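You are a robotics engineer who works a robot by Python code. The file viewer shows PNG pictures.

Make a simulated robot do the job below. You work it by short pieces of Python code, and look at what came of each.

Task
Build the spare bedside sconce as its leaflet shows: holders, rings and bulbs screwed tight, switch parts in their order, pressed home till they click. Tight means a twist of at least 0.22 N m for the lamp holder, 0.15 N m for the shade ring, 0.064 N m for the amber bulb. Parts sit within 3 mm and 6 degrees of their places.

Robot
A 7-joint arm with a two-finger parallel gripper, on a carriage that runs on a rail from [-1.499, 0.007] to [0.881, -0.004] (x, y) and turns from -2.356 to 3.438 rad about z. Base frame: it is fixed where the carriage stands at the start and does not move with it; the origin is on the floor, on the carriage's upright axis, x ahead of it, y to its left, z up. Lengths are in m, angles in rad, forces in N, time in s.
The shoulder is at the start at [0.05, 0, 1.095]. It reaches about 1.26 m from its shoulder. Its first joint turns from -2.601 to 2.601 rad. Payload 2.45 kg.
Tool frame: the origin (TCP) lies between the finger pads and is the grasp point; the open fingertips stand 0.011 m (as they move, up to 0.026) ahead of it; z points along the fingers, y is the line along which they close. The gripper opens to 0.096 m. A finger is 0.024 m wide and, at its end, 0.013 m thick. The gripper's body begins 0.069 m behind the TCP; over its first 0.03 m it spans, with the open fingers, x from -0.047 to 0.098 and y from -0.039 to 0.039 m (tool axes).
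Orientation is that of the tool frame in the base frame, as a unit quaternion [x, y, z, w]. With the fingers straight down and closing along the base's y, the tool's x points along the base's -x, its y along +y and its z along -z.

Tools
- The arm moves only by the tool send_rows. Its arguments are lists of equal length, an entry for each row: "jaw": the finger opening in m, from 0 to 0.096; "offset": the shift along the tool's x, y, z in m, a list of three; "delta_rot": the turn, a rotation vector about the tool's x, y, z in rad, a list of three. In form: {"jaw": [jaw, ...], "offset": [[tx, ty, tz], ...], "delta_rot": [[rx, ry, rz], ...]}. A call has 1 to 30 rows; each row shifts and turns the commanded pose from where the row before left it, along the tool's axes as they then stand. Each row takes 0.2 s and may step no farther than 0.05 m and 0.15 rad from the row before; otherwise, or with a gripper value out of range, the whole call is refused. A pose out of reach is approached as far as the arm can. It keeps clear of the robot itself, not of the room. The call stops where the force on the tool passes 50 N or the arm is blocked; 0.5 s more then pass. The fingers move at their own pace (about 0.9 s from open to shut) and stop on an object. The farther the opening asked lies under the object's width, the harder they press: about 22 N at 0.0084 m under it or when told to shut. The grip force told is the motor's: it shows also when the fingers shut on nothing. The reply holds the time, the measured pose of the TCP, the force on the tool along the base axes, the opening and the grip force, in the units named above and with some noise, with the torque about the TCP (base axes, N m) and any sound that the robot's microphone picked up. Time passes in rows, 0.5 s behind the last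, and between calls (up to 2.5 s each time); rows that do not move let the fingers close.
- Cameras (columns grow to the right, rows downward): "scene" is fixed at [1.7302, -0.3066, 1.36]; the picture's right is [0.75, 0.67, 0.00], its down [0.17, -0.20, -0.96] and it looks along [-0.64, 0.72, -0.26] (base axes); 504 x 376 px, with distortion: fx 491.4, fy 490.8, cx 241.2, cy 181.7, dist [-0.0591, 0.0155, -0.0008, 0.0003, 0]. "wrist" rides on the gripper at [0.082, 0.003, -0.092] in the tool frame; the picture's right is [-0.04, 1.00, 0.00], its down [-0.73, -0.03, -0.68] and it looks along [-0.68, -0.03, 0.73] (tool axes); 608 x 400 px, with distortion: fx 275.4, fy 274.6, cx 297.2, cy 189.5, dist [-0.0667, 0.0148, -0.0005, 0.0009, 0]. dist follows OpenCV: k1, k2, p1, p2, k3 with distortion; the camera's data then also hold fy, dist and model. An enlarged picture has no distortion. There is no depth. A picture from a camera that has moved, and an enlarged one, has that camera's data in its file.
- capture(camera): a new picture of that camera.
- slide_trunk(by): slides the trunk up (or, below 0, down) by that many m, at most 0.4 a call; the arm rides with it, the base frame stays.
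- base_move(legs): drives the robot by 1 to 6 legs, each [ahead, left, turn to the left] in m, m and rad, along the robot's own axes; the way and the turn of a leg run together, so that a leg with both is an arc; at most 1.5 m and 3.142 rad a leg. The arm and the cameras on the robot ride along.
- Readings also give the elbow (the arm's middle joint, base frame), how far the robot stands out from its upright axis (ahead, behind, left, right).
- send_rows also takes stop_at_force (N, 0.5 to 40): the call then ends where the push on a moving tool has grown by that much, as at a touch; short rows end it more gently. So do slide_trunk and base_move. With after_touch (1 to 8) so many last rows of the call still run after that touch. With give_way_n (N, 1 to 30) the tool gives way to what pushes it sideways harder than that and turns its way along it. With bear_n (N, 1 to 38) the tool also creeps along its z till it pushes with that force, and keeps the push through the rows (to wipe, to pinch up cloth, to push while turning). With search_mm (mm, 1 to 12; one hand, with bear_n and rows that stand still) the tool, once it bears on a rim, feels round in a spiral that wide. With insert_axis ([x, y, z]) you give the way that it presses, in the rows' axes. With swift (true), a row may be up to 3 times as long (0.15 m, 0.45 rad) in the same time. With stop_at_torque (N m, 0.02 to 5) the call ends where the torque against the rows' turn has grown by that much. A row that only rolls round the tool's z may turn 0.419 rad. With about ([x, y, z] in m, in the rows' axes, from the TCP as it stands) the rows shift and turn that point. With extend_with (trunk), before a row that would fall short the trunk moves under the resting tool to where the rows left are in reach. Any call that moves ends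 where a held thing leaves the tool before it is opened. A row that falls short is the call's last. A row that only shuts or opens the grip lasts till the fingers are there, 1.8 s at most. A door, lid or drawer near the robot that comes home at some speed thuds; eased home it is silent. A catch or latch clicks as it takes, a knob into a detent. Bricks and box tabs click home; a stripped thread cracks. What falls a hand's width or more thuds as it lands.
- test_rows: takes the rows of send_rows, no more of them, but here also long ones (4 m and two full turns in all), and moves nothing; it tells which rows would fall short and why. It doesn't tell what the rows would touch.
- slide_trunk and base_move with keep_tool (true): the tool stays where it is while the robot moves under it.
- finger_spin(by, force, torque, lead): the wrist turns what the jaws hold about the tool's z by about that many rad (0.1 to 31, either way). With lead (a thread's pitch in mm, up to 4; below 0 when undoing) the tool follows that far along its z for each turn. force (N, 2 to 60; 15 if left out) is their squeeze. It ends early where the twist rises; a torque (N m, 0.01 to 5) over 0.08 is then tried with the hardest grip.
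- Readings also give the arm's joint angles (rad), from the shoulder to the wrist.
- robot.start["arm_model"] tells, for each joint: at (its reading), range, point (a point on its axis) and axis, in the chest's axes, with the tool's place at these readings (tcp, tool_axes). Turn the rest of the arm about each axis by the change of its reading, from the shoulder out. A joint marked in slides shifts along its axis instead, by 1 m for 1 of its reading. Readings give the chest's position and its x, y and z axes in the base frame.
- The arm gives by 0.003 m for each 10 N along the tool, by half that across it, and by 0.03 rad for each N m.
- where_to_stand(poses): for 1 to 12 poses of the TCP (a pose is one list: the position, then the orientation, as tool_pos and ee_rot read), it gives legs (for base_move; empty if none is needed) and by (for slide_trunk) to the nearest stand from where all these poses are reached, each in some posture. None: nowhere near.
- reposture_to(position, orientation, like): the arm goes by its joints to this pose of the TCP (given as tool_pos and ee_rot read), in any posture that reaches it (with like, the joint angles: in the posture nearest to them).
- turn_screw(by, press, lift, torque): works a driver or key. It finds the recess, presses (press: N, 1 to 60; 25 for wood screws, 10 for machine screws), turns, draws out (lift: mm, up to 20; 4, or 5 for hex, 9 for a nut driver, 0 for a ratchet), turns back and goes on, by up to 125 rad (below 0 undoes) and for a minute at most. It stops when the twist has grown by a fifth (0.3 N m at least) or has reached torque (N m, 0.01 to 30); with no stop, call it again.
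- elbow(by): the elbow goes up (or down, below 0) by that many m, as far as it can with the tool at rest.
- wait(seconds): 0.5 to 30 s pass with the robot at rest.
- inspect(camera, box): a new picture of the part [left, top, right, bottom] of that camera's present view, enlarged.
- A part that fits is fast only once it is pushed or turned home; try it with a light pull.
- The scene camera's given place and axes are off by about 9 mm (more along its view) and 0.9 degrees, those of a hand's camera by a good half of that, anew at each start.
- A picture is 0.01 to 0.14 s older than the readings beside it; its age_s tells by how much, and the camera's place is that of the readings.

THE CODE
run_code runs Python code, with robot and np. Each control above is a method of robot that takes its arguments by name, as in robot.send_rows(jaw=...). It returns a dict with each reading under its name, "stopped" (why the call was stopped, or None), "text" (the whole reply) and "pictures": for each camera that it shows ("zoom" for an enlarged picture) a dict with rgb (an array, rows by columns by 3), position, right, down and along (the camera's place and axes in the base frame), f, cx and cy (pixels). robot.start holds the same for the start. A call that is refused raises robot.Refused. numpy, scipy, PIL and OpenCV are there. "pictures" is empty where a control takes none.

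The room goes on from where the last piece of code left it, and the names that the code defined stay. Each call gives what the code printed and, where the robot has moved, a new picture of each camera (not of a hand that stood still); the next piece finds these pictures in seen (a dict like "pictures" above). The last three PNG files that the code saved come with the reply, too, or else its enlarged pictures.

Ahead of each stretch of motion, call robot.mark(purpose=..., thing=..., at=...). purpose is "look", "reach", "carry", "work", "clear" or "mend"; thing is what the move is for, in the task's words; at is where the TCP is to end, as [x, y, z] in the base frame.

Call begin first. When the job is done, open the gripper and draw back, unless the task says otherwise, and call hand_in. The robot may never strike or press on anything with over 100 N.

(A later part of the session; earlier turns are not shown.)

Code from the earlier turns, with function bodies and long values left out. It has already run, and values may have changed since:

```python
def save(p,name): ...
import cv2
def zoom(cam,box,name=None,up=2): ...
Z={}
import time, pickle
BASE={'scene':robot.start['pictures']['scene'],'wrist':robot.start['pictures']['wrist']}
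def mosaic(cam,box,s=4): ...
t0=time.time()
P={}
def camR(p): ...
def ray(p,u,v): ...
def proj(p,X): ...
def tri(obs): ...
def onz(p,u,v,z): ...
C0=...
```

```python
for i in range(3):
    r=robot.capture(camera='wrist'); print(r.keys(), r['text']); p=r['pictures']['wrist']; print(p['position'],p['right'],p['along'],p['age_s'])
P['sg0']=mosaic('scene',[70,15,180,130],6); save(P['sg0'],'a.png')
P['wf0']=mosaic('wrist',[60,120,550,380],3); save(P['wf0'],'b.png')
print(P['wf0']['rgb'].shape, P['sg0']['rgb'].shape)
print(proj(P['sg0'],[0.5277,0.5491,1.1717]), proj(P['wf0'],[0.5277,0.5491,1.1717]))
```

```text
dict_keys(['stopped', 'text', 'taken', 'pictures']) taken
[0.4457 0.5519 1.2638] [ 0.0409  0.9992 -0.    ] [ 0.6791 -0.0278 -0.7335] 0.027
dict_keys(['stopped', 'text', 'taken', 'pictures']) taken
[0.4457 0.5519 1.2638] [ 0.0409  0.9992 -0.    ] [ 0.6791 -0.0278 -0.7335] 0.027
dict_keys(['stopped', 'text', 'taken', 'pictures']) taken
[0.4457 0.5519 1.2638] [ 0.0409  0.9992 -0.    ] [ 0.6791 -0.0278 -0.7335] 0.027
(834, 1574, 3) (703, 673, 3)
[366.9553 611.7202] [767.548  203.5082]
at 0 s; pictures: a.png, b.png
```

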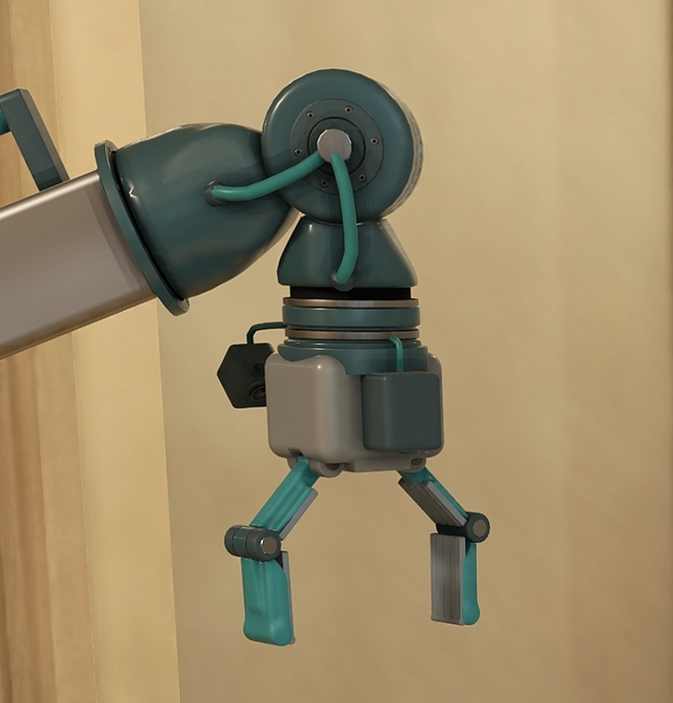

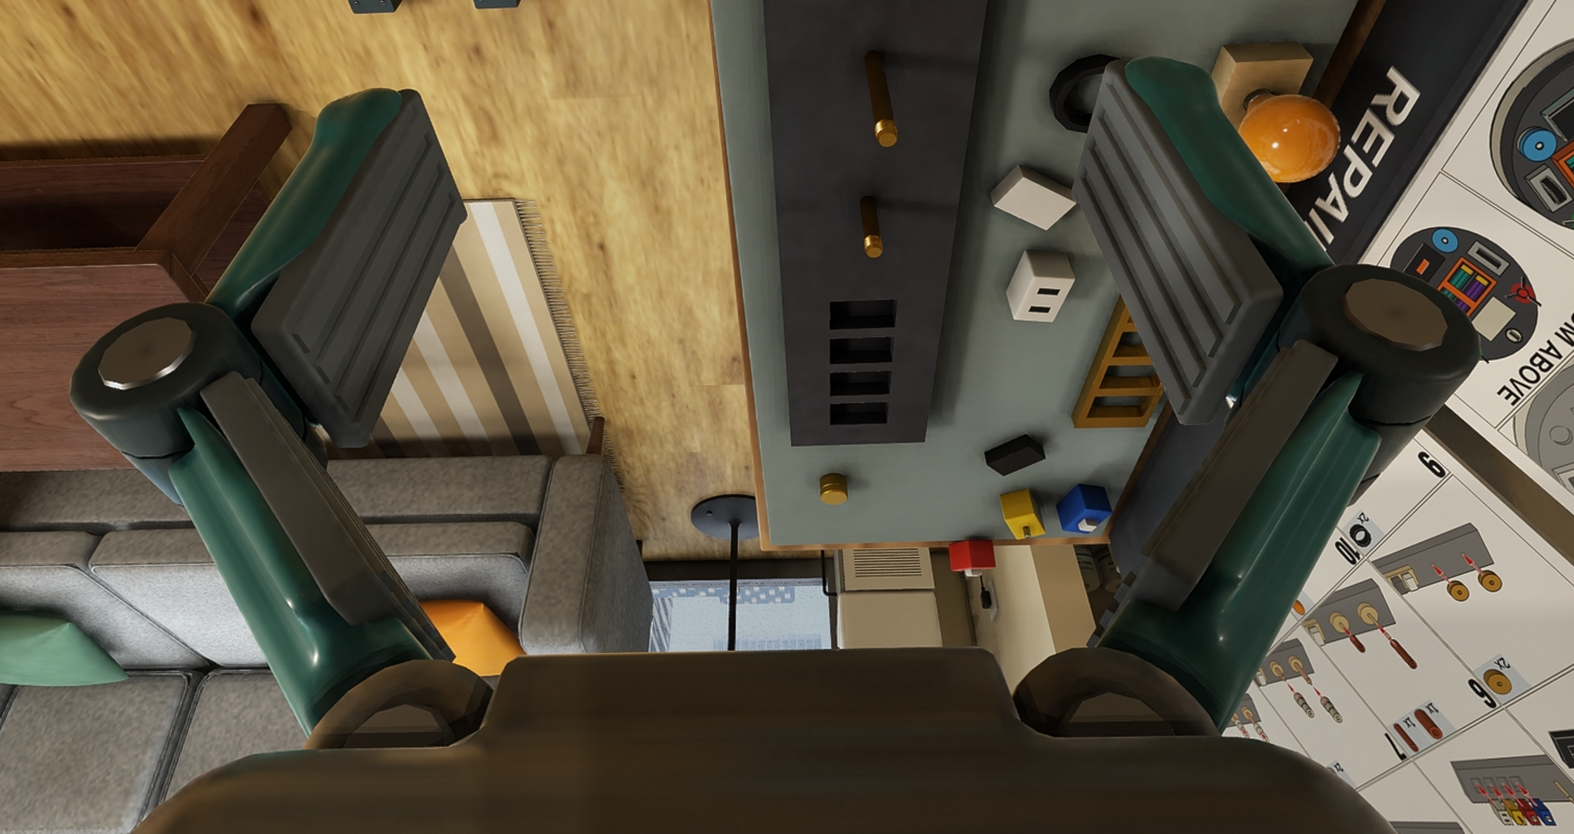

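```python
lib = r'''
import numpy as np, cv2
from scipy.spatial.transform import Rotation as Rot
from scipy.optimize import least_squares
from scipy.ndimage import map_coordinates, gaussian_filter
from PIL import Image, ImageDraw
V={}      # name -> value (float)
PRI={}    # name -> (mean, sigma)
def setv(pref,**kw):
    for k,v in kw.items():
        if isinstance(v,tuple): V[pref+'.'+k]=v[0]; PRI[pref+'.'+k]=(v[0],v[1])
        else: V[pref+'.'+k]=v; PRI.pop(pref+'.'+k,None)
def g(pref,*ks): return np.array([V[pref+'.'+k] for k in ks]) if len(ks)>1 else V[pref+'.'+ks[0]]
D6=('x','y','z','rx','ry','rz')
def rodr(v): return cv2.Rodrigues(np.asarray(v,float))[0]
def Rz(a): c,s=np.cos(a),np.sin(a); return np.array([[c,-s,0],[s,c,0],[0,0,1.]])
def camR(p):
    if '_R' not in p:
        R=np.array([p['right'],p['down'],p['along']]).T
        U,S,Vt=np.linalg.svd(R); p['_R']=U@Vt
    return p['_R']
MOUNT={}
def toolpose(view):
    """true tool pose at a wrist view (reading + fitted noise)"""
    t,R=view['tool']; d=g('v_'+view['id'],*D6)
    return t+d[:3], rodr(d[3:])@R
def cam(p):
    if p['cam']=='scene':
        d=g('cs',*D6); return p['position']+d[:3], rodr(d[3:])@camR(p)
    t,R=toolpose(p); d=g('cw',*D6)
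    return t+R@(MOUNT['t']+d[:3]), R@rodr(d[3:])@MOUNT['R']
def cproj(p,X,c=None):
    o,R=c or cam(p); q=(np.atleast_2d(X)-o)@R
    return np.stack([p['cx']+p['f']*q[:,0]/q[:,2],p['cy']+p['f']*q[:,1]/q[:,2]],1)
def cray(p,u,v):
    o,R=cam(p); d=R@np.array([(u-p['cx'])/p['f'],(v-p['cy'])/p['f'],1.]); return o,d/np.linalg.norm(d)
def conz(p,u,v,z):
    o,d=cray(p,u,v); return o+d*(z-o[2])/d[2]
def ctri(obs):
    A=np.zeros((3,3));b=np.zeros(3);rs=[]
    for p,u,v in obs:
        o,d=cray(p,u,v); M=np.eye(3)-np.outer(d,d); A+=M; b+=M@o; rs.append((o,M))
    X=np.linalg.solve(A,b); return X,np.round([1000*np.linalg.norm(M@(X-o)) for o,M in rs],2)
# objects: name -> function(view) -> (t,R,[primitives]) ; primitives in the local frame
# ('box',cx,cy,a,b,z0,z1,flags) ('rect',cx,cy,a,b,z) ('cyl',cx,cy,r,z0,z1,flags) ('circ',cx,cy,r,z) ('sph',cx,cy,cz,r)
OBJ={}
def pose_of(n,view=None):
    R=rodr([V.get(n+'.rx',0),V.get(n+'.ry',0),0])@Rz(V.get(n+'.yaw',0))
    z=V[n+'.z'] if n+'.z' in V else V['mat.z']
    return np.array([V[n+'.x'],V[n+'.y'],z]),R
def seg(a,b,n):
    s=(0.1+0.8*(np.arange(n)+.5)/n)[:,None]; a=np.array(a,float);b=np.array(b,float)
    return a+(b-a)*s, np.tile((b-a),(n,1))
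def samples(prims,oc,N=8):
    Ps=[];Ts=[];Vs=[]
    def add(pt,vis): Ps.append(pt[0]);Ts.append(pt[1]);Vs.append(np.broadcast_to(vis,len(pt[0])))
    for pr in prims:
        k=pr[0]
        if k in('box','rect'):
            cx,cy,a,b=pr[1:5]
            cs=[(cx-a/2,cy-b/2),(cx+a/2,cy-b/2),(cx+a/2,cy+b/2),(cx-a/2,cy+b/2)]
            fv=[oc[1]<cy-b/2,oc[0]>cx+a/2,oc[1]>cy+b/2,oc[0]<cx-a/2]
            if k=='rect':
                for i in range(4): add(seg((*cs[i],pr[5]),(*cs[(i+1)%4],pr[5]),N),True)
            else:
                z0,z1,fl=pr[5:8]; n=N*3 if 'L' in fl else N
                for i in range(4):
                    j=(i+1)%4
                    inner='s' in fl
                    if 't' in fl: add(seg((*cs[i],z1),(*cs[j],z1),n),not(inner and fv[i]))
                    if 'b' in fl: add(seg((*cs[i],z0),(*cs[j],z0),n),fv[i])
                    if 'v' in fl: add(seg((*cs[i],z0),(*cs[i],z1),max(3,N*2//3)),(fv[i]!=fv[i-1]) if inner else (fv[i] or fv[i-1]))
        elif k in('cyl','circ'):
            cx,cy,r=pr[1:4]; th=np.arange(N*4)*2*np.pi/(N*4); c,s=np.cos(th),np.sin(th)
            ring=lambda z:(np.stack([cx+r*c,cy+r*s,z+0*c],1),np.stack([-s,c,0*c],1))
            if k=='circ': add(ring(pr[4]),True); continue
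            z0,z1,fl=pr[4:7]
            front=(oc[0]-cx)*c+(oc[1]-cy)*s>r
            if 't' in fl: add(ring(z1),~front if 's' in fl else True)
            if 'b' in fl: add(ring(z0),front)
            if 'v' in fl:
                d=np.hypot(oc[0]-cx,oc[1]-cy); a0=np.arctan2(oc[1]-cy,oc[0]-cx); da=np.arccos(min(1,r/d))
                for sg in(-1,1):
                    x,y=cx+r*np.cos(a0+sg*da),cy+r*np.sin(a0+sg*da); add(seg((x,y,z0),(x,y,z1),N),d>r*1.2)
        elif k=='sph':
            c=np.array(pr[1:4]); r=pr[4]; w=oc-c; d=np.linalg.norm(w); w=w/d
            e1=np.cross(w,[0,0,1.]); e1/=np.linalg.norm(e1); e2=np.cross(w,e1)
            th=np.arange(N*5)*2*np.pi/(N*5); rr=r*np.sqrt(1-r*r/d/d)
            pts=c+w*r*r/d+rr*(np.cos(th)[:,None]*e1+np.sin(th)[:,None]*e2)
            add((pts,-np.sin(th)[:,None]*e1+np.cos(th)[:,None]*e2),pts[:,2]>c[2]-0.6*r)
        elif k=='seg': add(seg(pr[1],pr[2],N),True)
    return np.vstack(Ps),np.vstack(Ts),np.concatenate(Vs)
def inside(prims,Q,m=0.0003):
    r=np.zeros(Q.shape[:-1],bool)
    for pr in prims:
        if pr[0]=='box' and 'n' not in pr[7]: r|=(abs(Q[...,0]-pr[1])<pr[3]/2-m)&(abs(Q[...,1]-pr[2])<pr[4]/2-m)&(Q[...,2]>pr[5]+m)&(Q[...,2]<pr[6]-m)
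        elif pr[0]=='cyl' and 'n' not in pr[6]: r|=(np.hypot(Q[...,0]-pr[1],Q[...,1]-pr[2])<pr[3]-m)&(Q[...,2]>pr[4]+m)&(Q[...,2]<pr[5]-m)
        elif pr[0]=='sph': r|=np.linalg.norm(Q-np.array(pr[1:4]),axis=-1)<pr[4]-m
    return r
def objsamp(n,p,c=None):
    c=c or cam(p); t,R,prims=OBJ[n](p)
    X,T,vis=samples(prims,R.T@(c[0]-t))
    return X@R.T+t,T@R.T,vis
def visible(n,p,occ):
    c=cam(p); X,T,vis=objsamp(n,p,c); vis=vis.copy()
    d=c[0]-X; L=np.linalg.norm(d,axis=1)[:,None]; d=d/L
    s=np.arange(0.0015,0.25,0.001)
    Q=X[:,None,:]+d[:,None,:]*s[None,:,None]; ok=s[None,:]<L-0.02
    for m in set(occ)|{n}:
        t,R,prims=OBJ[m](p)
        vis&=~((inside(prims,(Q-t)@R,0.0004 if m==n else -0.0005)&ok).any(1))
    uv=cproj(p,X,c); H,W=p['rgb'].shape[:2]
    vis&=(uv[:,0]>8)&(uv[:,1]>8)&(uv[:,0]<W-8)&(uv[:,1]<H-8)&(((X-c[0])@c[1])[:,2]>0.02)
    for poly in p.get('mask',[]):
        pl=np.array(poly,np.float32)
        vis&=np.array([cv2.pointPolygonTest(pl,(float(a),float(b)),False)<0 for a,b in uv])
    return X,T,vis,uv
def prep(p):
    if '_im' not in p:
        im=np.sqrt(p['rgb'].astype(np.float32)/255.)*255
        p['_im']=cv2.GaussianBlur(im,(0,0),0.9); p['_bad']=cv2.dilate((p['rgb'].max(2)==0).astype(np.uint8)*(cv2.blur(p['rgb'].max(2).astype(np.float32),(7,7))<0.01),np.ones((25,25),np.uint8))
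    return p['_im']
def measure(n,p,occ,rad,thr=1.2):
    X,T,vis,uv=visible(n,p,occ); im=prep(p)
    tn=cproj(p,X+T/np.linalg.norm(T,axis=1)[:,None]*1e-4)-uv; tn/=np.linalg.norm(tn,axis=1)[:,None]+1e-12
    nr=np.stack([-tn[:,1],tn[:,0]],1); idx=np.where(vis)[0]
    if len(idx)==0: return idx,np.zeros((0,2)),np.zeros((0,2))
    s=np.arange(-rad-1,rad+1.01,0.5); w=np.arange(-3,3.1,1.)
    Q=uv[idx,None,None,:]+nr[idx,None,None,:]*s[None,:,None,None]+tn[idx,None,None,:]*w[None,None,:,None]
    pr=np.stack([map_coordinates(im[...,k],[Q[...,1],Q[...,0]],order=1,mode='nearest').mean(2) for k in range(3)],-1)
    G=np.linalg.norm(pr[:,2:]-pr[:,:-2],axis=-1)/np.sqrt(3); ss=s[1:-1]
    pk=np.zeros_like(G,bool); pk[:,1:-1]=(G[:,1:-1]>=G[:,:-2])&(G[:,1:-1]>G[:,2:])
    sc=np.where(pk&(G>thr),G**0.7*np.exp(-0.5*(ss/(0.7*rad))**2),0); j=sc.argmax(1); a=np.arange(len(idx))
    ok=(sc[a,j]>0)&(p['_bad'][uv[idx,1].astype(int),uv[idx,0].astype(int)]==0); j=np.clip(j,1,G.shape[1]-2)
    den=G[a,j-1]-2*G[a,j]+G[a,j+1]; off=ss[j]+0.5*0.5*(G[a,j-1]-G[a,j+1])/np.where(abs(den)<1e-6,-1,den)
    return idx[ok],(uv[idx]+nr[idx]*off[:,None])[ok],nr[idx][ok]
def fit(pairs,free,rads=(8,5,3),occ=None,pts=(),sig=1.0,verbose=True):
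    """pairs: [(view,[objs])]; free: names or prefixes ending in '.'; pts: [(view,fn->X,(u,v),sigma)]"""
    names=[k for k in V if any(k==f or (f.endswith('.') and k.startswith(f)) for f in free)]
    for rad in rads:
        M=[]
        for p,ns in pairs:
            oc=list(ns)+list(p.get('occ',[]))+list(occ or [])
            M.append((p,[(n,)+(measure(n,p,oc,rad) if rad else (np.zeros(0,int),np.zeros((0,2)),np.zeros((0,2)))) for n in ns]))
        x0=np.array([V[k] for k in names]); pn=[(i,PRI[k]) for i,k in enumerate(names) if k in PRI]
        cs=max(1.0,rad/3.)
        def res(x,raw=False):
            for k,v in zip(names,x0+x*1e-3): V[k]=v
            out=[]
            for p,ms in M:
                c=cam(p)
                for n,idx,m,nr in ms:
                    if len(idx)==0: out.append(np.zeros(0)); continue
                    X=objsamp(n,p,c)[0][idx]; out.append(((cproj(p,X,c)-m)*nr).sum(1))
            if raw: return out
            r=np.concatenate(out+[np.zeros(0)]); r=np.sign(r)*cs*np.sqrt(np.log1p((r/cs)**2))/sig
            ex=[(cproj(p,fn())[0]-np.array(uv))/s for p,fn,uv,s in pts]
            return np.concatenate([r]+ex+[np.array([(V[names[i]]-m)/s for i,(m,s) in pn]),x*1e-3])
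        sol=least_squares(res,np.zeros(len(names)),method='lm',diff_step=None,max_nfev=12*(len(names)+1),x_scale=1.0,xtol=1e-5,ftol=1e-5)
        out=res(sol.x,True)
    if verbose:
        i=0;s=''
        for p,ms in M:
            s+=p['id']+'/'+p['cam'][0]+': '
            for n,idx,m,nr in ms:
                if len(idx): s+='%s(%d,%.2f) '%(n,len(idx),np.median(abs(out[i])))
                i+=1
            s+='\n'
        print(s,end='')
    try: sd=dict(zip(names,np.sqrt(np.diag(np.linalg.inv(sol.jac.T@sol.jac)))))
    except Exception: sd={}
    SD.update(sd); return sd
SD={}
def show(*prefs):
    for pf in prefs:
        print(pf+': '+' '.join('%s=%.2f%s'%(k.split('.',1)[1],V[k]*(57.296 if k.split('.')[1] in('rx','ry','rz','yaw') else 1000),('(%.2f)'%(SD[k]*(0.0573 if k.split('.')[1] in('rx','ry','rz','yaw') else 1)) if k in SD else '')) for k in V if k.startswith(pf+'.')))
def overlay(p,ns,box=None,up=1,gamma=0.75,pad=30,maxw=None,around=None):
    pts=[visible(n,p,list(ns)+list(p.get('occ',[]))) for n in ns]
    H,W=p['rgb'].shape[:2]
    if box is None:
        al=np.vstack([q[3][q[2]] for q,n in zip(pts,ns) if around is None or n in around]); box=[al[:,0].min()-pad,al[:,1].min()-pad,al[:,0].max()+pad,al[:,1].max()+pad]
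    l,t,r,b=[int(v) for v in (max(0,box[0]),max(0,box[1]),min(W,box[2]),min(H,box[3]))]
    if maxw: up=min(maxw/(r-l),maxw/(b-t))
    im=((p['rgb'][t:b,l:r]/255.)**gamma*255).astype(np.uint8)
    im=cv2.resize(im,None,fx=up,fy=up,interpolation=cv2.INTER_CUBIC if up>=1 else cv2.INTER_AREA)
    for X,T,vis,uv in pts:
        for u,v in uv[vis]:
            cv2.circle(im,(int(((u-l+.5)*up-.5)*16),int(((v-t+.5)*up-.5)*16)),18,(0,255,255),-1,cv2.LINE_AA,4)
    return im
def crop(p,box,up=2,gamma=0.75,tick=20):
    H,W=p['rgb'].shape[:2]
    l,t,r,b=[int(v) for v in (max(0,box[0]),max(0,box[1]),min(W,box[2]),min(H,box[3]))]
    im=((p['rgb'][t:b,l:r]/255.)**gamma*255).astype(np.uint8)
    print('crop origin',l,t,'up',up)
    return cv2.resize(im,None,fx=up,fy=up,interpolation=cv2.INTER_CUBIC)
def side(ims,name):
    h=max(i.shape[0] for i in ims); o=np.zeros((h,sum(i.shape[1]+4 for i in ims),3),np.uint8); x=0
    for i in ims: o[:i.shape[0],x:x+i.shape[1]]=i; x+=i.shape[1]+4
    Image.fromarray(o).save(name)
'''
open('lib.py','w').write(lib); exec(lib)
# nominal mount from the start readings
def Rq(q): return Rot.from_quat(q).as_matrix()
R0=np.array([[-1,0,0],[0,1,0],[0,0,-1.]])
Rs=Rq(robot.start['ee_rot'])
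print(Rs.T@(BASE['wrist']['position']-np.array(robot.start['tool_pos'])), Rs.T@camR(BASE['wrist']))
print(R0.T@(BASE['wrist']['position']-np.array(robot.start['tool_pos'])), R0.T@camR(BASE['wrist']))
print(repr(robot.start['tool_pos']),repr(robot.start['ee_rot']), [repr(float(x)) for x in BASE['wrist']['position']])
```

```text
[ 0.082   0.0026 -0.0921] [[-0.0389 -0.733  -0.6791]
 [ 0.9992 -0.0286 -0.0264]
 [-0.     -0.6797  0.7335]]
[ 0.082   0.0028 -0.0921] [[-0.0409 -0.7329 -0.6791]
 [ 0.9992 -0.0301 -0.0278]
 [-0.     -0.6797  0.7335]]
[0.5277, 0.5491, 1.1717] [0.001, 1.0, 0.0, 0.0] ['0.4457', '0.5519', '1.2638']
at 0 s; pictures: none, as the robot has not moved
```

```python
MOUNT['R']=R0.T@camR(BASE['wrist']); MOUNT['t']=np.array([0.082,0.0028,-0.0921])
def reg(name,p):
    p['id']=name; P[name]=p
    if p['cam']=='wrist':
        R=camR(p)@MOUNT['R'].T; t=p['position']-R@MOUNT['t']; p['tool']=(t,R)
        if 'v_'+name+'.x' not in V: setv('v_'+name,x=(0,.0005),y=(0,.0005),z=(0,.0005),rx=(0,.001),ry=(0,.001),rz=(0,.001))
    return p
for k in list(P): reg(k,P[k])
setv('cs',x=(0,.01),y=(0,.01),z=(0,.01),rx=(0,.012),ry=(0,.012),rz=(0,.012))
setv('cw',x=(0,.004),y=(0,.004),z=(0,.004),rx=(0,.007),ry=(0,.007),rz=(0,.007))
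setv('mat',z=0.866)
setv('plate',x=0.83,y=0.601,yaw=0.005,a=0.44,b=0.11,h=0.02,k0=0.054,kp=0.04,ka=0.028,kb=0.0445,ky=(0,0.0003),sT=-0.15,sS=-0.05,sr=0.005,hT=0.071,hS=0.044,sy=(0,0.0003))
def plate(p):
    t,R=pose_of('plate'); a,b,h,k0,kp,ka,kb,ky,sT,sS,sr,hT,hS,sy=g('plate','a','b','h','k0','kp','ka','kb','ky','sT','sS','sr','hT','hS','sy')
    return t,R,[('box',0,0,a,b,0,h,'tbvL')]+[('rect',k0+i*kp,ky,ka,kb,h) for i in range(4)]+[('cyl',sT,sy,sr,h,h+hT-0.012,'bv'),('cyl',sS,sy,sr,h,h+hS-0.012,'bv')]
OBJ['plate']=plate
def PL(x,y,z):
    t,R=pose_of('plate'); return t+R@np.array([x,y,z])
def corner(sx,sy): return lambda: PL(sx*V['plate.a']/2,sy*V['plate.b']/2,V['plate.h'])
def pk(i,sx,sy): return lambda: PL(V['plate.k0']+i*V['plate.kp']+sx*V['plate.ka']/2,V['plate.ky']+sy*V['plate.kb']/2,V['plate.h'])
FN={'pl00':corner(-1,-1),'pl01':corner(-1,1),'pl10':corner(1,-1),'pl11':corner(1,1),
 'k1_00':pk(0,-1,-1),'k1_01':pk(0,-1,1),'k1_11':pk(0,1,1),'k1_10':pk(0,1,-1),'k4_00':pk(3,-1,-1),'k4_01':pk(3,-1,1),'k4_11':pk(3,1,1),'k4_10':pk(3,1,-1),
 'studT':lambda:PL(V['plate.sT'],V['plate.sy'],V['plate.h']+V['plate.hT']),'studS':lambda:PL(V['plate.sS'],V['plate.sy'],V['plate.h']+V['plate.hS'])}
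pts=[]
for k,fn in FN.items(): pts+=[(P['s0'],fn,C0[k][0],1.5),(P['w0'],fn,C0[k][1],1.5)]
t0=time.time()
fit([],['plate.','cs.','cw.','mat.z'],rads=(0,),pts=pts)
show('plate','cs','cw','mat')
ptsStud=[q for q in pts if q[1] in (FN['studT'],FN['studS'])]
fit([(P['s0'],['plate']),(P['w0'],['plate'])],['plate.','cs.','cw.','mat.z'],rads=(5,3),pts=ptsStud)
show('plate','cs','cw','mat'); print(time.time()-t0)
side([overlay(P['s0'],['plate'],up=1.5)],'a.png'); side([overlay(P['w0'],['plate'],up=1.3)],'b.png')
```

```text
plate: x=830.05(4.17) y=595.94(4.48) yaw=0.33(0.30) a=439.70(3.26) b=109.84(1.03) h=24.47(707.11) k0=53.59(0.67) kp=40.62(0.34) ka=28.00(0.53) kb=43.67(0.54) ky=-0.07(0.25) sT=-152.08(1.34) sS=-51.30(0.91) sr=5.00(1000.00) hT=69.06(0.89) hS=42.85(0.74) sy=-0.21(0.26)
cs: x=3.75(9.34) y=6.33(8.42) z=4.84(5.95) rx=0.50(0.27) ry=-0.33(0.14) rz=0.61(0.28)
cw: x=0.60(3.96) y=-1.01(3.91) z=0.77(3.79) rx=0.11(0.26) ry=-0.55(0.22) rz=0.53(0.30)
mat: z=870.74(707.11)
s0/s: plate(341,0.17) 
w0/w: plate(319,0.23) 
plate: x=831.06(4.07) y=599.95(4.13) yaw=0.69(0.27) a=440.93(3.09) b=110.43(0.79) h=24.64(0.24) k0=55.30(0.43) kp=40.08(0.29) ka=29.45(0.26) kb=45.23(0.35) ky=-0.04(0.10) sT=-150.54(1.06) sS=-50.08(0.39) sr=4.51(0.06) hT=68.25(0.75) hS=42.60(0.65) sy=0.02(0.10)
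cs: x=0.50(9.22) y=1.65(8.16) z=7.32(4.22) rx=0.59(0.08) ry=-0.74(0.05) rz=0.27(0.27)
cw: x=0.08(3.95) y=-0.26(3.89) z=1.17(3.73) rx=0.00(0.14) ry=-0.35(0.07) rz=0.16(0.27)
mat: z=866.45(4.76)
4.006244897842407
at 0 s; pictures: a.png, b.png
```

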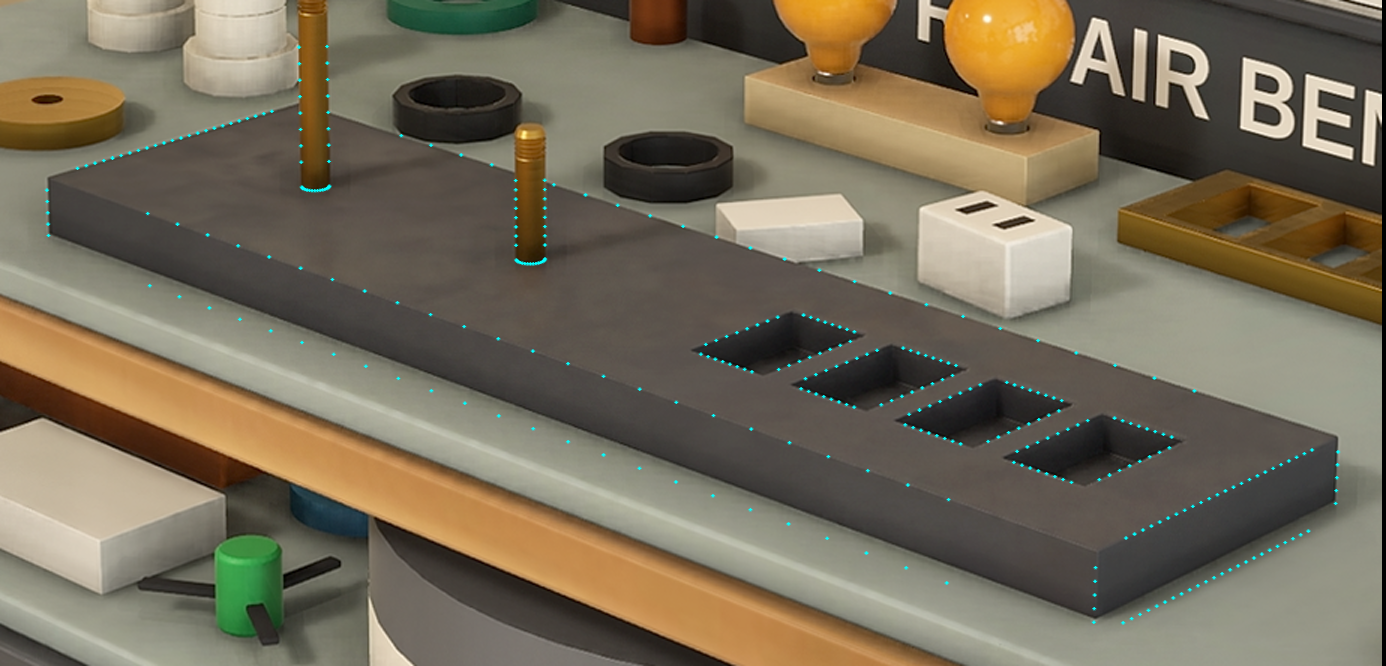

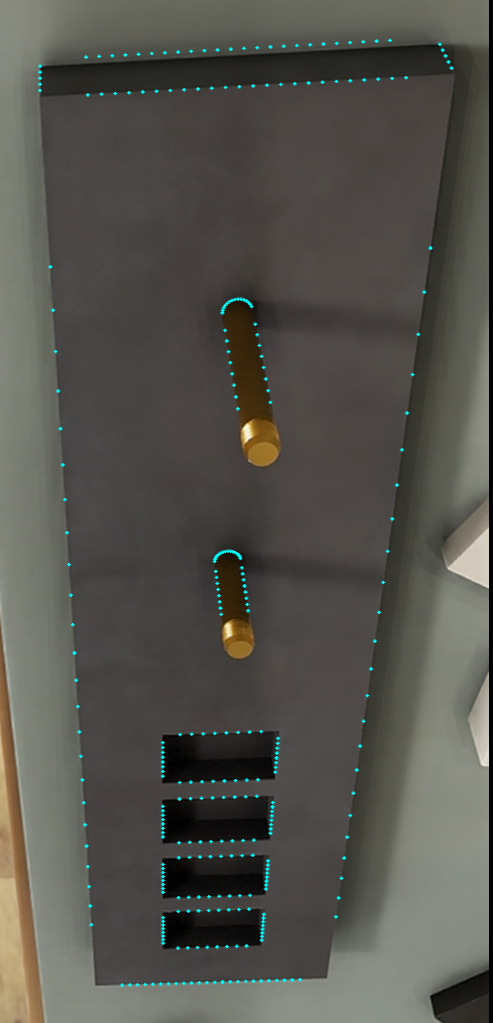

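```python
V['mat.z']+=V['plate.h']-0.020; V['plate.h']=0.020
fit([(P['s0'],['plate']),(P['w0'],['plate'])],['plate.','cs.','cw.','mat.z'],rads=(5,3),pts=ptsStud)
show('plate','cs','cw','mat')
s0,w0=P['s0'],P['w0']
mz=V['mat.z']
for k,(a,b) in C0.items():
    if k not in FN: print(k,*ctri([(s0,*a),(w0,*b)]))
side([crop(s0,(760,270,1060,400),3)],'a.png'); side([crop(s0,(1520,380,1900,680),2.5)],'b.png'); side([crop(w0,(430,720,600,970),3),crop(w0,(380,1070,640,1310),3)],'c.png')
```

```text
s0/s: plate(350,0.13) 
w0/w: plate(321,0.12) 
plate: x=830.86(4.07) y=600.24(4.12) yaw=0.78(0.27) a=440.62(3.08) b=109.99(0.79) h=19.53(0.16) k0=55.12(0.42) kp=40.09(0.29) ka=29.46(0.26) kb=45.09(0.34) ky=-0.08(0.10) sT=-150.40(1.06) sS=-50.14(0.38) sr=4.50(0.06) hT=68.05(0.75) hS=42.49(0.65) sy=0.05(0.10)
cs: x=-0.29(9.21) y=1.08(8.15) z=11.72(4.13) rx=0.50(0.07) ry=-0.79(0.04) rz=0.22(0.27)
cw: x=-0.05(3.95) y=-0.17(3.89) z=1.88(3.73) rx=0.01(0.13) ry=-0.51(0.07) rz=0.11(0.27)
mat: z=873.34(4.72)
disc [0.5211 0.6119 0.883 ] [0.05 0.05]
holder [0.5279 0.6955 0.9197] [0.39 0.39]
knob [1.1415 0.5859 0.8896] [1.22 1.22]
yshaft [1.1906 0.763  0.9082] [0.21 0.21]
tubeS [0.597  0.8428 0.8961] [0.06 0.06]
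bulb1 [0.7175 0.8102 0.9242] [0.05 0.05]
blue [1.1827 0.8189 0.9034] [0.5 0.5]
fr10 [1.0469 0.7842 0.8836] [0.48 0.48]
blk00 [0.6937 0.7889 0.8899] [0.31 0.31]
mat10 [1.2728 0.5235 0.8724] [0.26 0.26]
crop origin 760 270 up 3
crop origin 1520 380 up 2.5
crop origin 430 720 up 3
crop origin 380 1070 up 3
at 0 s; pictures: a.png, b.png, c.png
```

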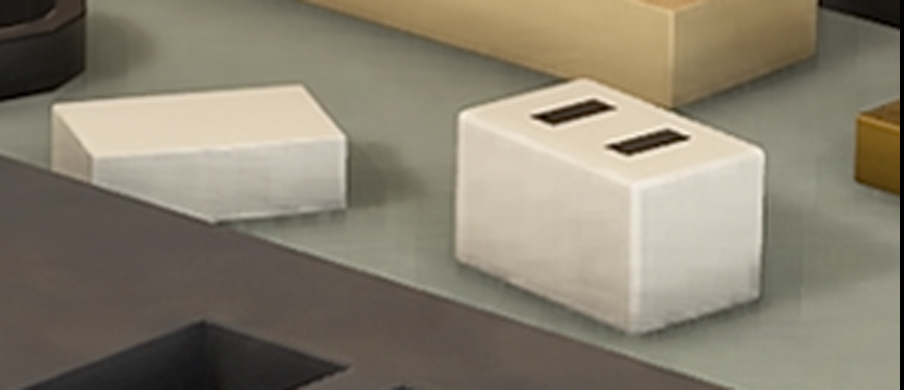

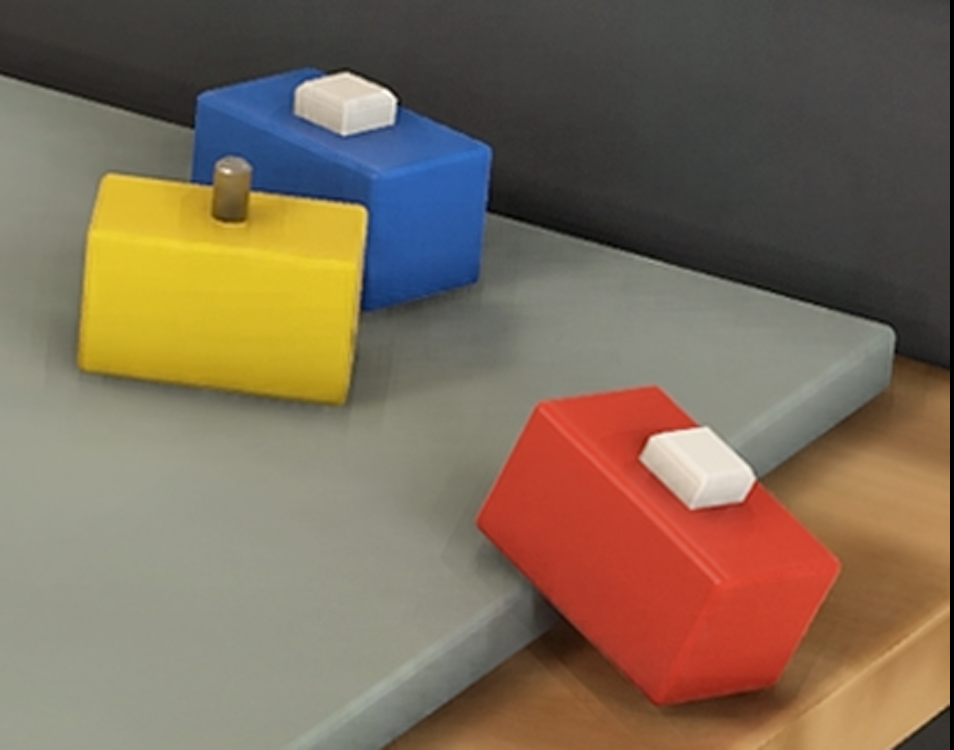

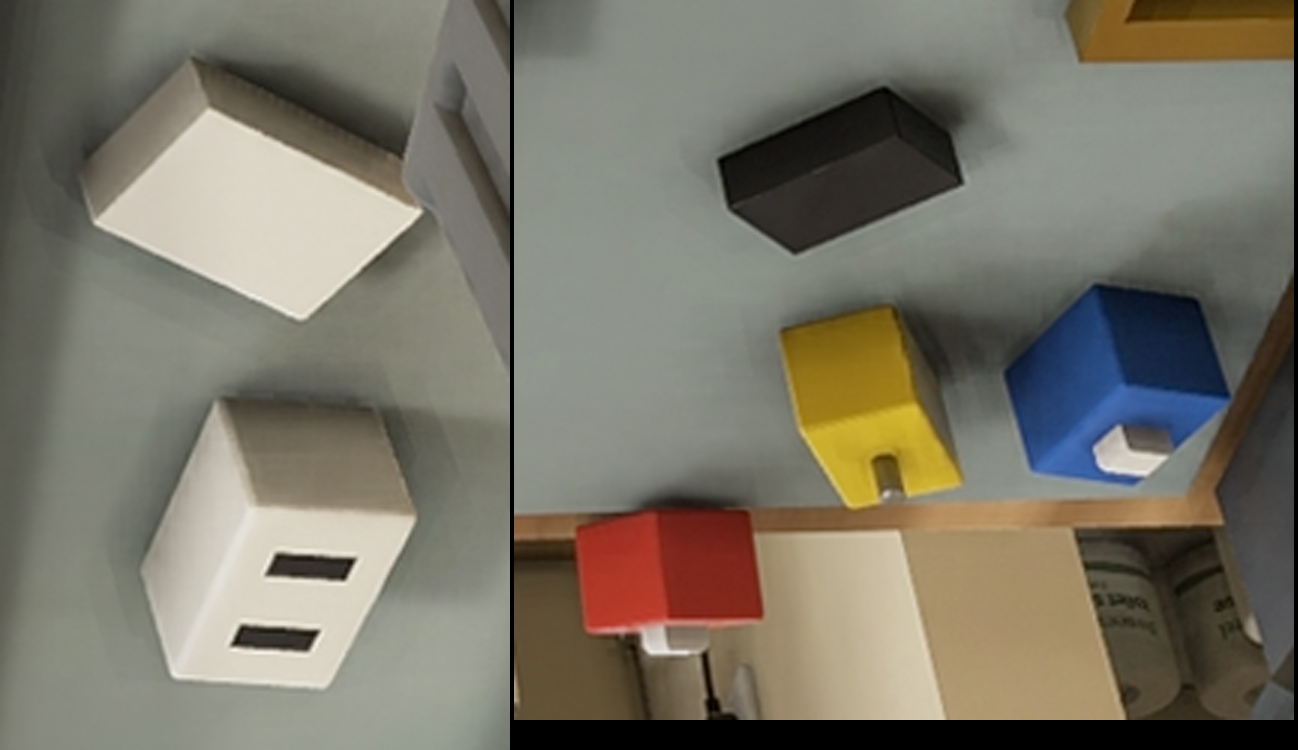

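```python
HELD={}  # name -> set of view ids in which it rides with the tool
def mkbox(n,dim,extra=None,fl='tbv'):
    def f(p):
        t,R=pose_of(n); a,b,h=g(dim,'a','b','h')
        return t,R,[('box',0,0,a,b,0,h,fl)]+(extra(h) if extra else [])
    OBJ[n]=f
def initbox(n,p,cs,h,org=(0,0),up=1):
    X=np.array([conz(p,org[0]+u/up,org[1]+v/up,V['mat.z']+h) for u,v in cs]); c=X.mean(0)
    e1=(X[1]-X[0]+X[2]-X[3])/2; e2=(X[3]-X[0]+X[2]-X[1])/2
    if np.linalg.norm(e1)<np.linalg.norm(e2): e1,e2=e2,e1
    yaw=(np.arctan2(e1[1],e1[0])-np.pi/2+np.pi/2)%np.pi-np.pi/2
    setv(n,x=c[0],y=c[1],yaw=yaw); print(n,c,np.degrees(yaw),np.linalg.norm(e1),np.linalg.norm(e2))
setv('mod',a=0.028,b=0.044,h=0.028); setv('rock',a=0.025,b=0.038,h=0.012); setv('frd',a=0.062,b=0.18,h=0.012,wa=0.045,wb=0.029,p=0.04)
setv('nub',a=0.010,b=0.014,h=0.006,r=0.003,hs=0.010)
nub=lambda h:[('box',0,0,V['nub.a'],V['nub.b'],h,h+V['nub.h'],'tbv')]
shaft=lambda h:[('cyl',0,0,V['nub.r'],h,h+V['nub.hs'],'tbv')]
initbox('white',s0,[(458,113),(583,78),(767,148),(635,187)],0.028,(760,270),3); mkbox('white','mod')
initbox('rockW',s0,[(52,103),(303,85),(347,135),(94,157)],0.012,(760,270),3); mkbox('rockW','rock')
initbox('yellow',s0,[(103,175),(369,205),(364,262),(88,230)],0.028,(1520,380),2.5); mkbox('yellow','mod',shaft)
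initbox('blue',s0,[(197,95),(313,68),(492,148),(374,179)],0.028,(1520,380),2.5); mkbox('blue','mod',nub)
initbox('rockB',s0,[(1353,433),(1415,433),(1429,468),(1366,468)],0.012); mkbox('rockB','rock')
initbox('frame',s0,[(1045,308),(1117,281),(1416,370),(1347,402)],0.012)
def frame(p):
    t,R=pose_of('frame'); a,b,h,wa,wb,pp=g('frd','a','b','h','wa','wb','p')
    return t,R,[('box',0,0,a,b,0,h,'tbvL')]+[('rect',0,(i-1.5)*pp,wa,wb,h) for i in range(4)]
OBJ['frame']=frame
setv('red',x=1.275,y=0.75,z=0.868,rx=0,ry=0.4,yaw=-np.pi/2); mkbox('red','mod',nub)
def bc(n,dim,sx,sy,sz):
    def f():
        t,R=pose_of(n); a,b,h=g(dim,'a','b','h'); return t+R@np.array([sx*a/2,sy*b/2,sz*h])
    return f
o=lambda u,v:(1520+u/2.5,380+v/2.5)
pr=[(s0,bc('red','mod',*s),o(*uv),1.5) for s,uv in [((1,-1,1),(541,402)),((-1,-1,1),(657,385)),((-1,1,1),(841,563)),((1,1,1),(721,586)),((1,-1,0),(476,526)),((1,1,0),(660,706)),((-1,1,0),(775,686))]]
o2=lambda u,v:(380+(u-514)/3,1070+v/3)
pr+=[(w0,bc('red','mod',*s),o2(*uv),1.5) for s,uv in [((1,-1,1),(667,624)),((-1,-1,1),(763,619)),((1,-1,0),(659,510)),((-1,-1,0),(751,510))]]
fit([],['red.'],rads=(0,),pts=pr); show('red')
w0['mask']=[[(555,780),(605,590),(760,580),(1277,900),(1277,1327),(640,1327),(700,1080)]]
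SW=['white','rockW','yellow','blue','rockB','frame','red']
fit([(s0,['plate']+SW),(w0,['plate']+SW)],[n+'.' for n in SW]+['mod.','rock.','frd.','nub.'],rads=(6,4,3))
show(*SW,'mod','rock','frd','nub')
side([overlay(s0,['plate']+SW,box=(760,260,1440,510),up=2)],'a.png'); side([overlay(s0,SW,box=(1520,380,1900,680),up=2),overlay(w0,SW,box=(380,720,700,1310),up=1.3)],'b.png')
```

```text
white [0.8753 0.7133 0.9013] 82.18664644134638 0.043120380485605764 0.027910118379633878
rockW [0.7943 0.7046 0.8853] -32.21915790985865 0.04289782339632763 0.026412214482927625
yellow [1.1941 0.758  0.9013] -63.58541297676174 0.04422088273436441 0.02576660644979251
blue [1.1869 0.8111 0.9013] 71.8690209118487 0.042994783325074434 0.027956652812972806
rockB [1.096  0.7433 0.8853] 40.83401315568873 0.04039400636168641 0.02758386808385596
frame [0.9599 0.8101 0.8853] 88.84443798888321 0.18004292715817352 0.05814116389580189
red: x=1281.31(0.41) y=729.43(0.61) z=868.16(0.30) rx=1.45(0.84) ry=19.89(0.64) yaw=-108.48(0.80)
s0/s: plate(350,0.13) white(55,0.55) rockW(47,0.17) yellow(107,0.43) blue(106,0.74) rockB(63,0.17) frame(286,0.35) red(119,0.75) 
w0/w: plate(321,0.13) white(33,1.23) rockW(56,0.13) yellow(74,0.58) blue(109,0.98) rockB(63,0.22) frame(140,0.15) red(122,0.52) 
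white: x=875.93(0.18) y=711.16(0.16) yaw=81.29(0.44)
rockW: x=794.43(0.10) y=703.83(0.09) yaw=-31.67(0.35)
yellow: x=1193.47(0.08) y=758.32(0.12) yaw=-64.25(0.53)
blue: x=1186.73(0.10) y=811.18(0.14) yaw=68.79(0.65)
rockB: x=1096.70(0.10) y=742.09(0.11) yaw=41.31(0.28)
frame: x=958.42(0.09) y=812.03(0.10) yaw=89.15(0.08)
red: x=1281.11(0.16) y=728.56(0.21) z=866.68(0.09) rx=0.58(0.40) ry=19.31(0.28) yaw=-109.23(0.49)
mod: a=27.20(0.17) b=44.20(0.13) h=28.25(0.06)
rock: a=26.93(0.12) b=42.66(0.14) h=12.23(0.08)
frd: a=57.89(0.20) b=180.15(0.21) h=11.04(0.05) wa=45.00(0.21) wb=30.18(0.21) p=40.02(0.10)
nub: a=11.66(0.20) b=11.62(0.17) h=6.30(0.09) r=2.98(0.07) hs=8.77(0.12)
at 0 s; pictures: a.png, b.png
```

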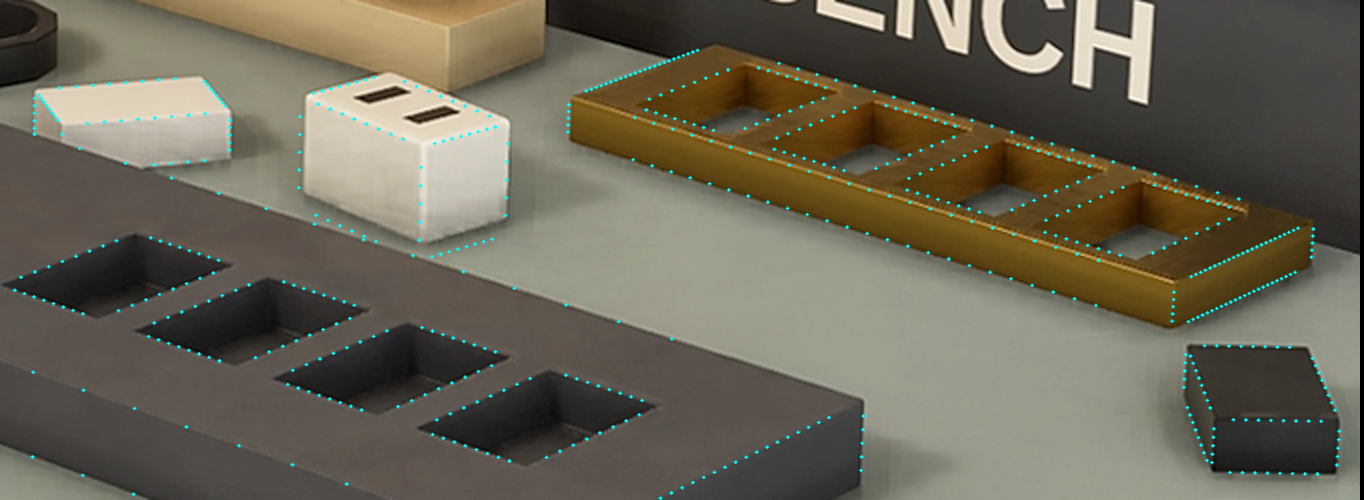

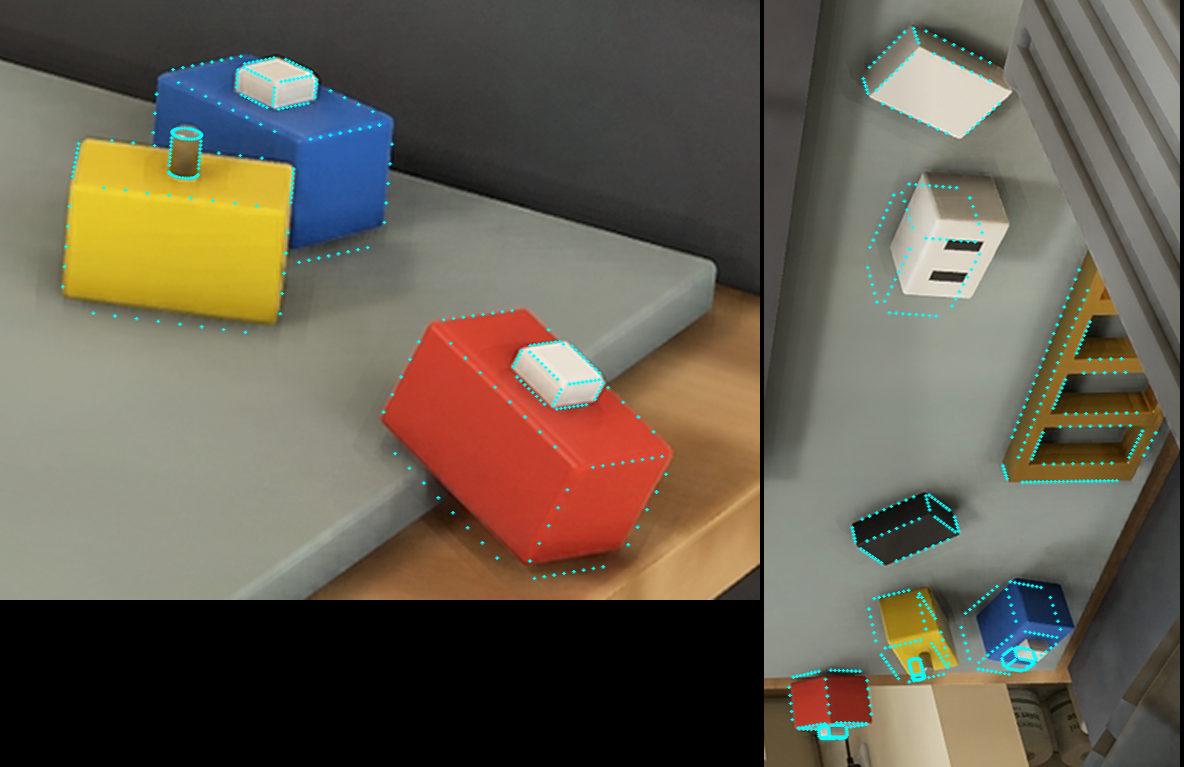

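```python
setv('mod',a=0.028,b=0.044,h=0.0255)
initbox('white',s0,[(458,113),(583,78),(767,148),(635,187)],0.0255,(760,270),3)
initbox('yellow',s0,[(103,175),(369,205),(364,262),(88,230)],0.0255,(1520,380),2.5)
initbox('blue',s0,[(197,95),(313,68),(492,148),(374,179)],0.0255,(1520,380),2.5)
mkbox('white','mod',fl='tbvs'); mkbox('yellow','mod',shaft,fl='tbvs'); mkbox('blue','mod',nub,fl='tbvs'); mkbox('red','mod',nub,fl='tbvs')
fit([],['red.'],rads=(0,),pts=pr)
fit([(s0,['plate']+SW),(w0,['plate']+SW)],[n+'.' for n in SW]+['mod.','rock.','frd.','nub.'],rads=(8,5,3),verbose=False)
fit([(s0,['plate']+SW),(w0,['plate']+SW)],[n+'.' for n in SW]+['mod.','rock.','frd.','nub.','plate.','cs.','cw.','mat.z'],rads=(3,3),pts=ptsStud)
show(*SW,'mod','rock','frd','nub','plate','cs','cw','mat')
side([overlay(s0,SW,box=(1520,380,1900,680),up=2),overlay(w0,SW,box=(380,720,700,1310),up=1.3)],'b.png')
```

```text
white [0.8708 0.7187 0.8988] 82.18664644134635 0.043349559477484895 0.028058456885032935
yellow [1.1912 0.7637 0.8988] -63.58541297676175 0.044455910746894464 0.025903552479113443
blue [1.184  0.817  0.8988] 71.86902091184841 0.04322329478502753 0.02810523864259324
s0/s: plate(350,0.15) white(42,0.31) rockW(47,0.19) yellow(105,0.48) blue(91,0.24) rockB(63,0.14) frame(286,0.32) red(101,0.34) 
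w0/w: plate(321,0.13) white(42,0.23) rockW(56,0.10) yellow(106,0.48) blue(103,0.26) rockB(63,0.19) frame(140,0.17) red(100,0.79) 
white: x=869.20(4.30) y=719.66(4.42) yaw=81.54(0.55)
rockW: x=794.39(4.09) y=703.56(4.29) yaw=-31.66(0.44)
yellow: x=1190.55(5.63) y=763.18(5.16) yaw=-66.33(0.51)
blue: x=1182.85(5.66) y=818.03(5.33) yaw=72.29(0.73)
rockB: x=1096.55(5.16) y=741.62(4.88) yaw=41.32(0.38)
frame: x=958.10(4.72) y=811.76(4.87) yaw=89.07(0.27)
red: x=1281.57(6.05) y=727.91(5.29) z=869.01(4.70) rx=-0.73(0.47) ry=19.40(0.32) yaw=-109.14(0.69)
mod: a=26.98(0.24) b=43.38(0.33) h=25.49(0.19)
rock: a=26.91(0.22) b=42.64(0.33) h=12.33(0.12)
frd: a=57.95(0.45) b=180.24(1.27) h=11.18(0.11) wa=45.14(0.38) wb=30.23(0.30) p=40.07(0.30)
nub: a=12.21(0.20) b=11.68(0.17) h=5.72(0.09) r=2.94(0.07) hs=9.21(0.14)
plate: x=830.89(4.06) y=599.89(4.06) yaw=0.75(0.26) a=440.83(3.07) b=110.12(0.78) h=19.55(0.15) k0=55.23(0.42) kp=40.10(0.29) ka=29.47(0.26) kb=45.13(0.34) ky=-0.10(0.10) sT=-150.43(1.06) sS=-50.11(0.38) sr=4.49(0.06) hT=68.18(0.74) hS=42.55(0.64) sy=0.05(0.08)
cs: x=-0.03(9.20) y=1.01(8.13) z=8.48(3.95) rx=0.59(0.03) ry=-0.72(0.03) rz=0.24(0.26)
cw: x=-0.01(3.95) y=-0.16(3.89) z=1.36(3.72) rx=0.06(0.06) ry=-0.45(0.03) rz=0.12(0.26)
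mat: z=872.93(4.68)
at 0 s; pictures: b.png
```

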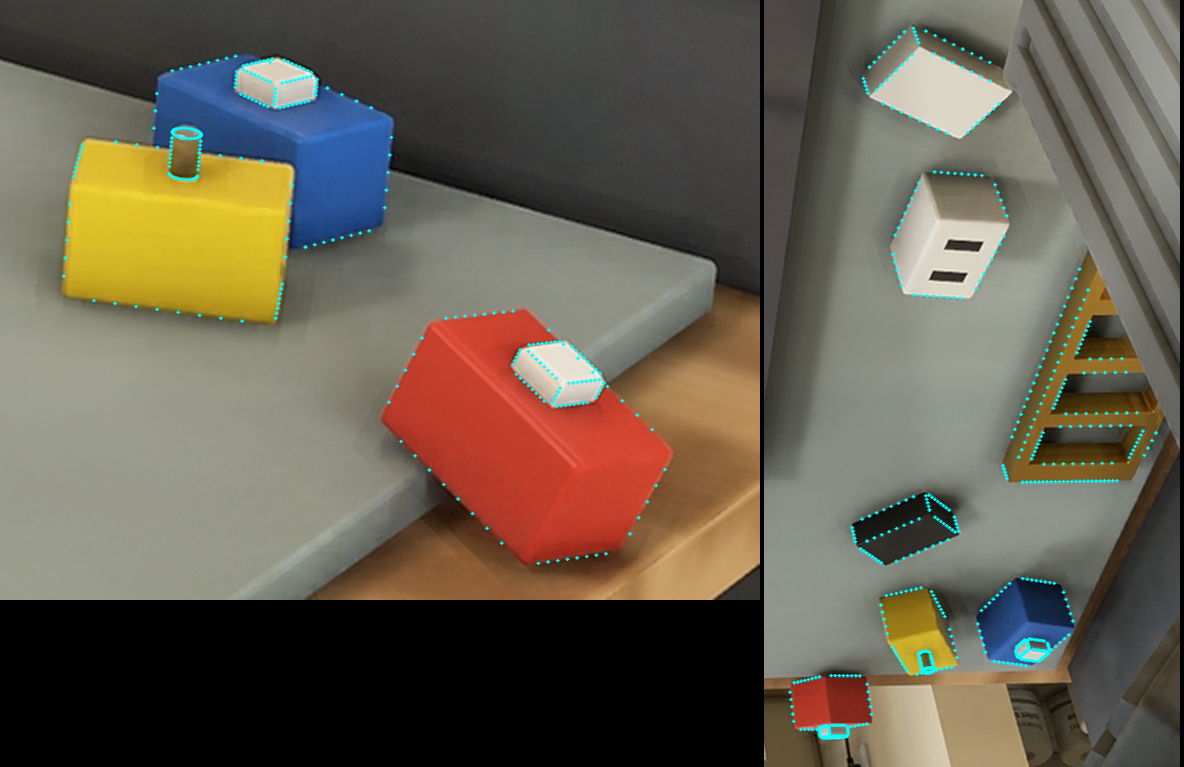

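```python
wf,sg=P['wf0'],P['sg0']
t,R=toolpose(w0)
for sx in(1,-1):
    for sy in(-1,1):
        X=t+R@np.array([sx*.012,sy*.048,.011]); print(sx,sy,cproj(wf,X),cproj(sg,X))
side([crop(wf,(230,70,490,460),2.4,0.6),crop(wf,(1050,40,1310,440),2.4,0.6)],'a.png')
side([crop(sg,(210,440,510,660),4,0.7)],'b.png')
```

```text
1 -1 [[446.0467 104.2277]] [[274.9381 644.9921]]
1 1 [[1095.2387   81.2013]] [[438.0726 626.8263]]
-1 -1 [[489.4512 220.8427]] [[304.1159 650.4215]]
-1 1 [[1061.7245  203.0231]] [[467.5863 631.8097]]
crop origin 230 70 up 2.4
crop origin 1050 40 up 2.4
crop origin 210 440 up 4
at 0 s; pictures: a.png, b.png
```

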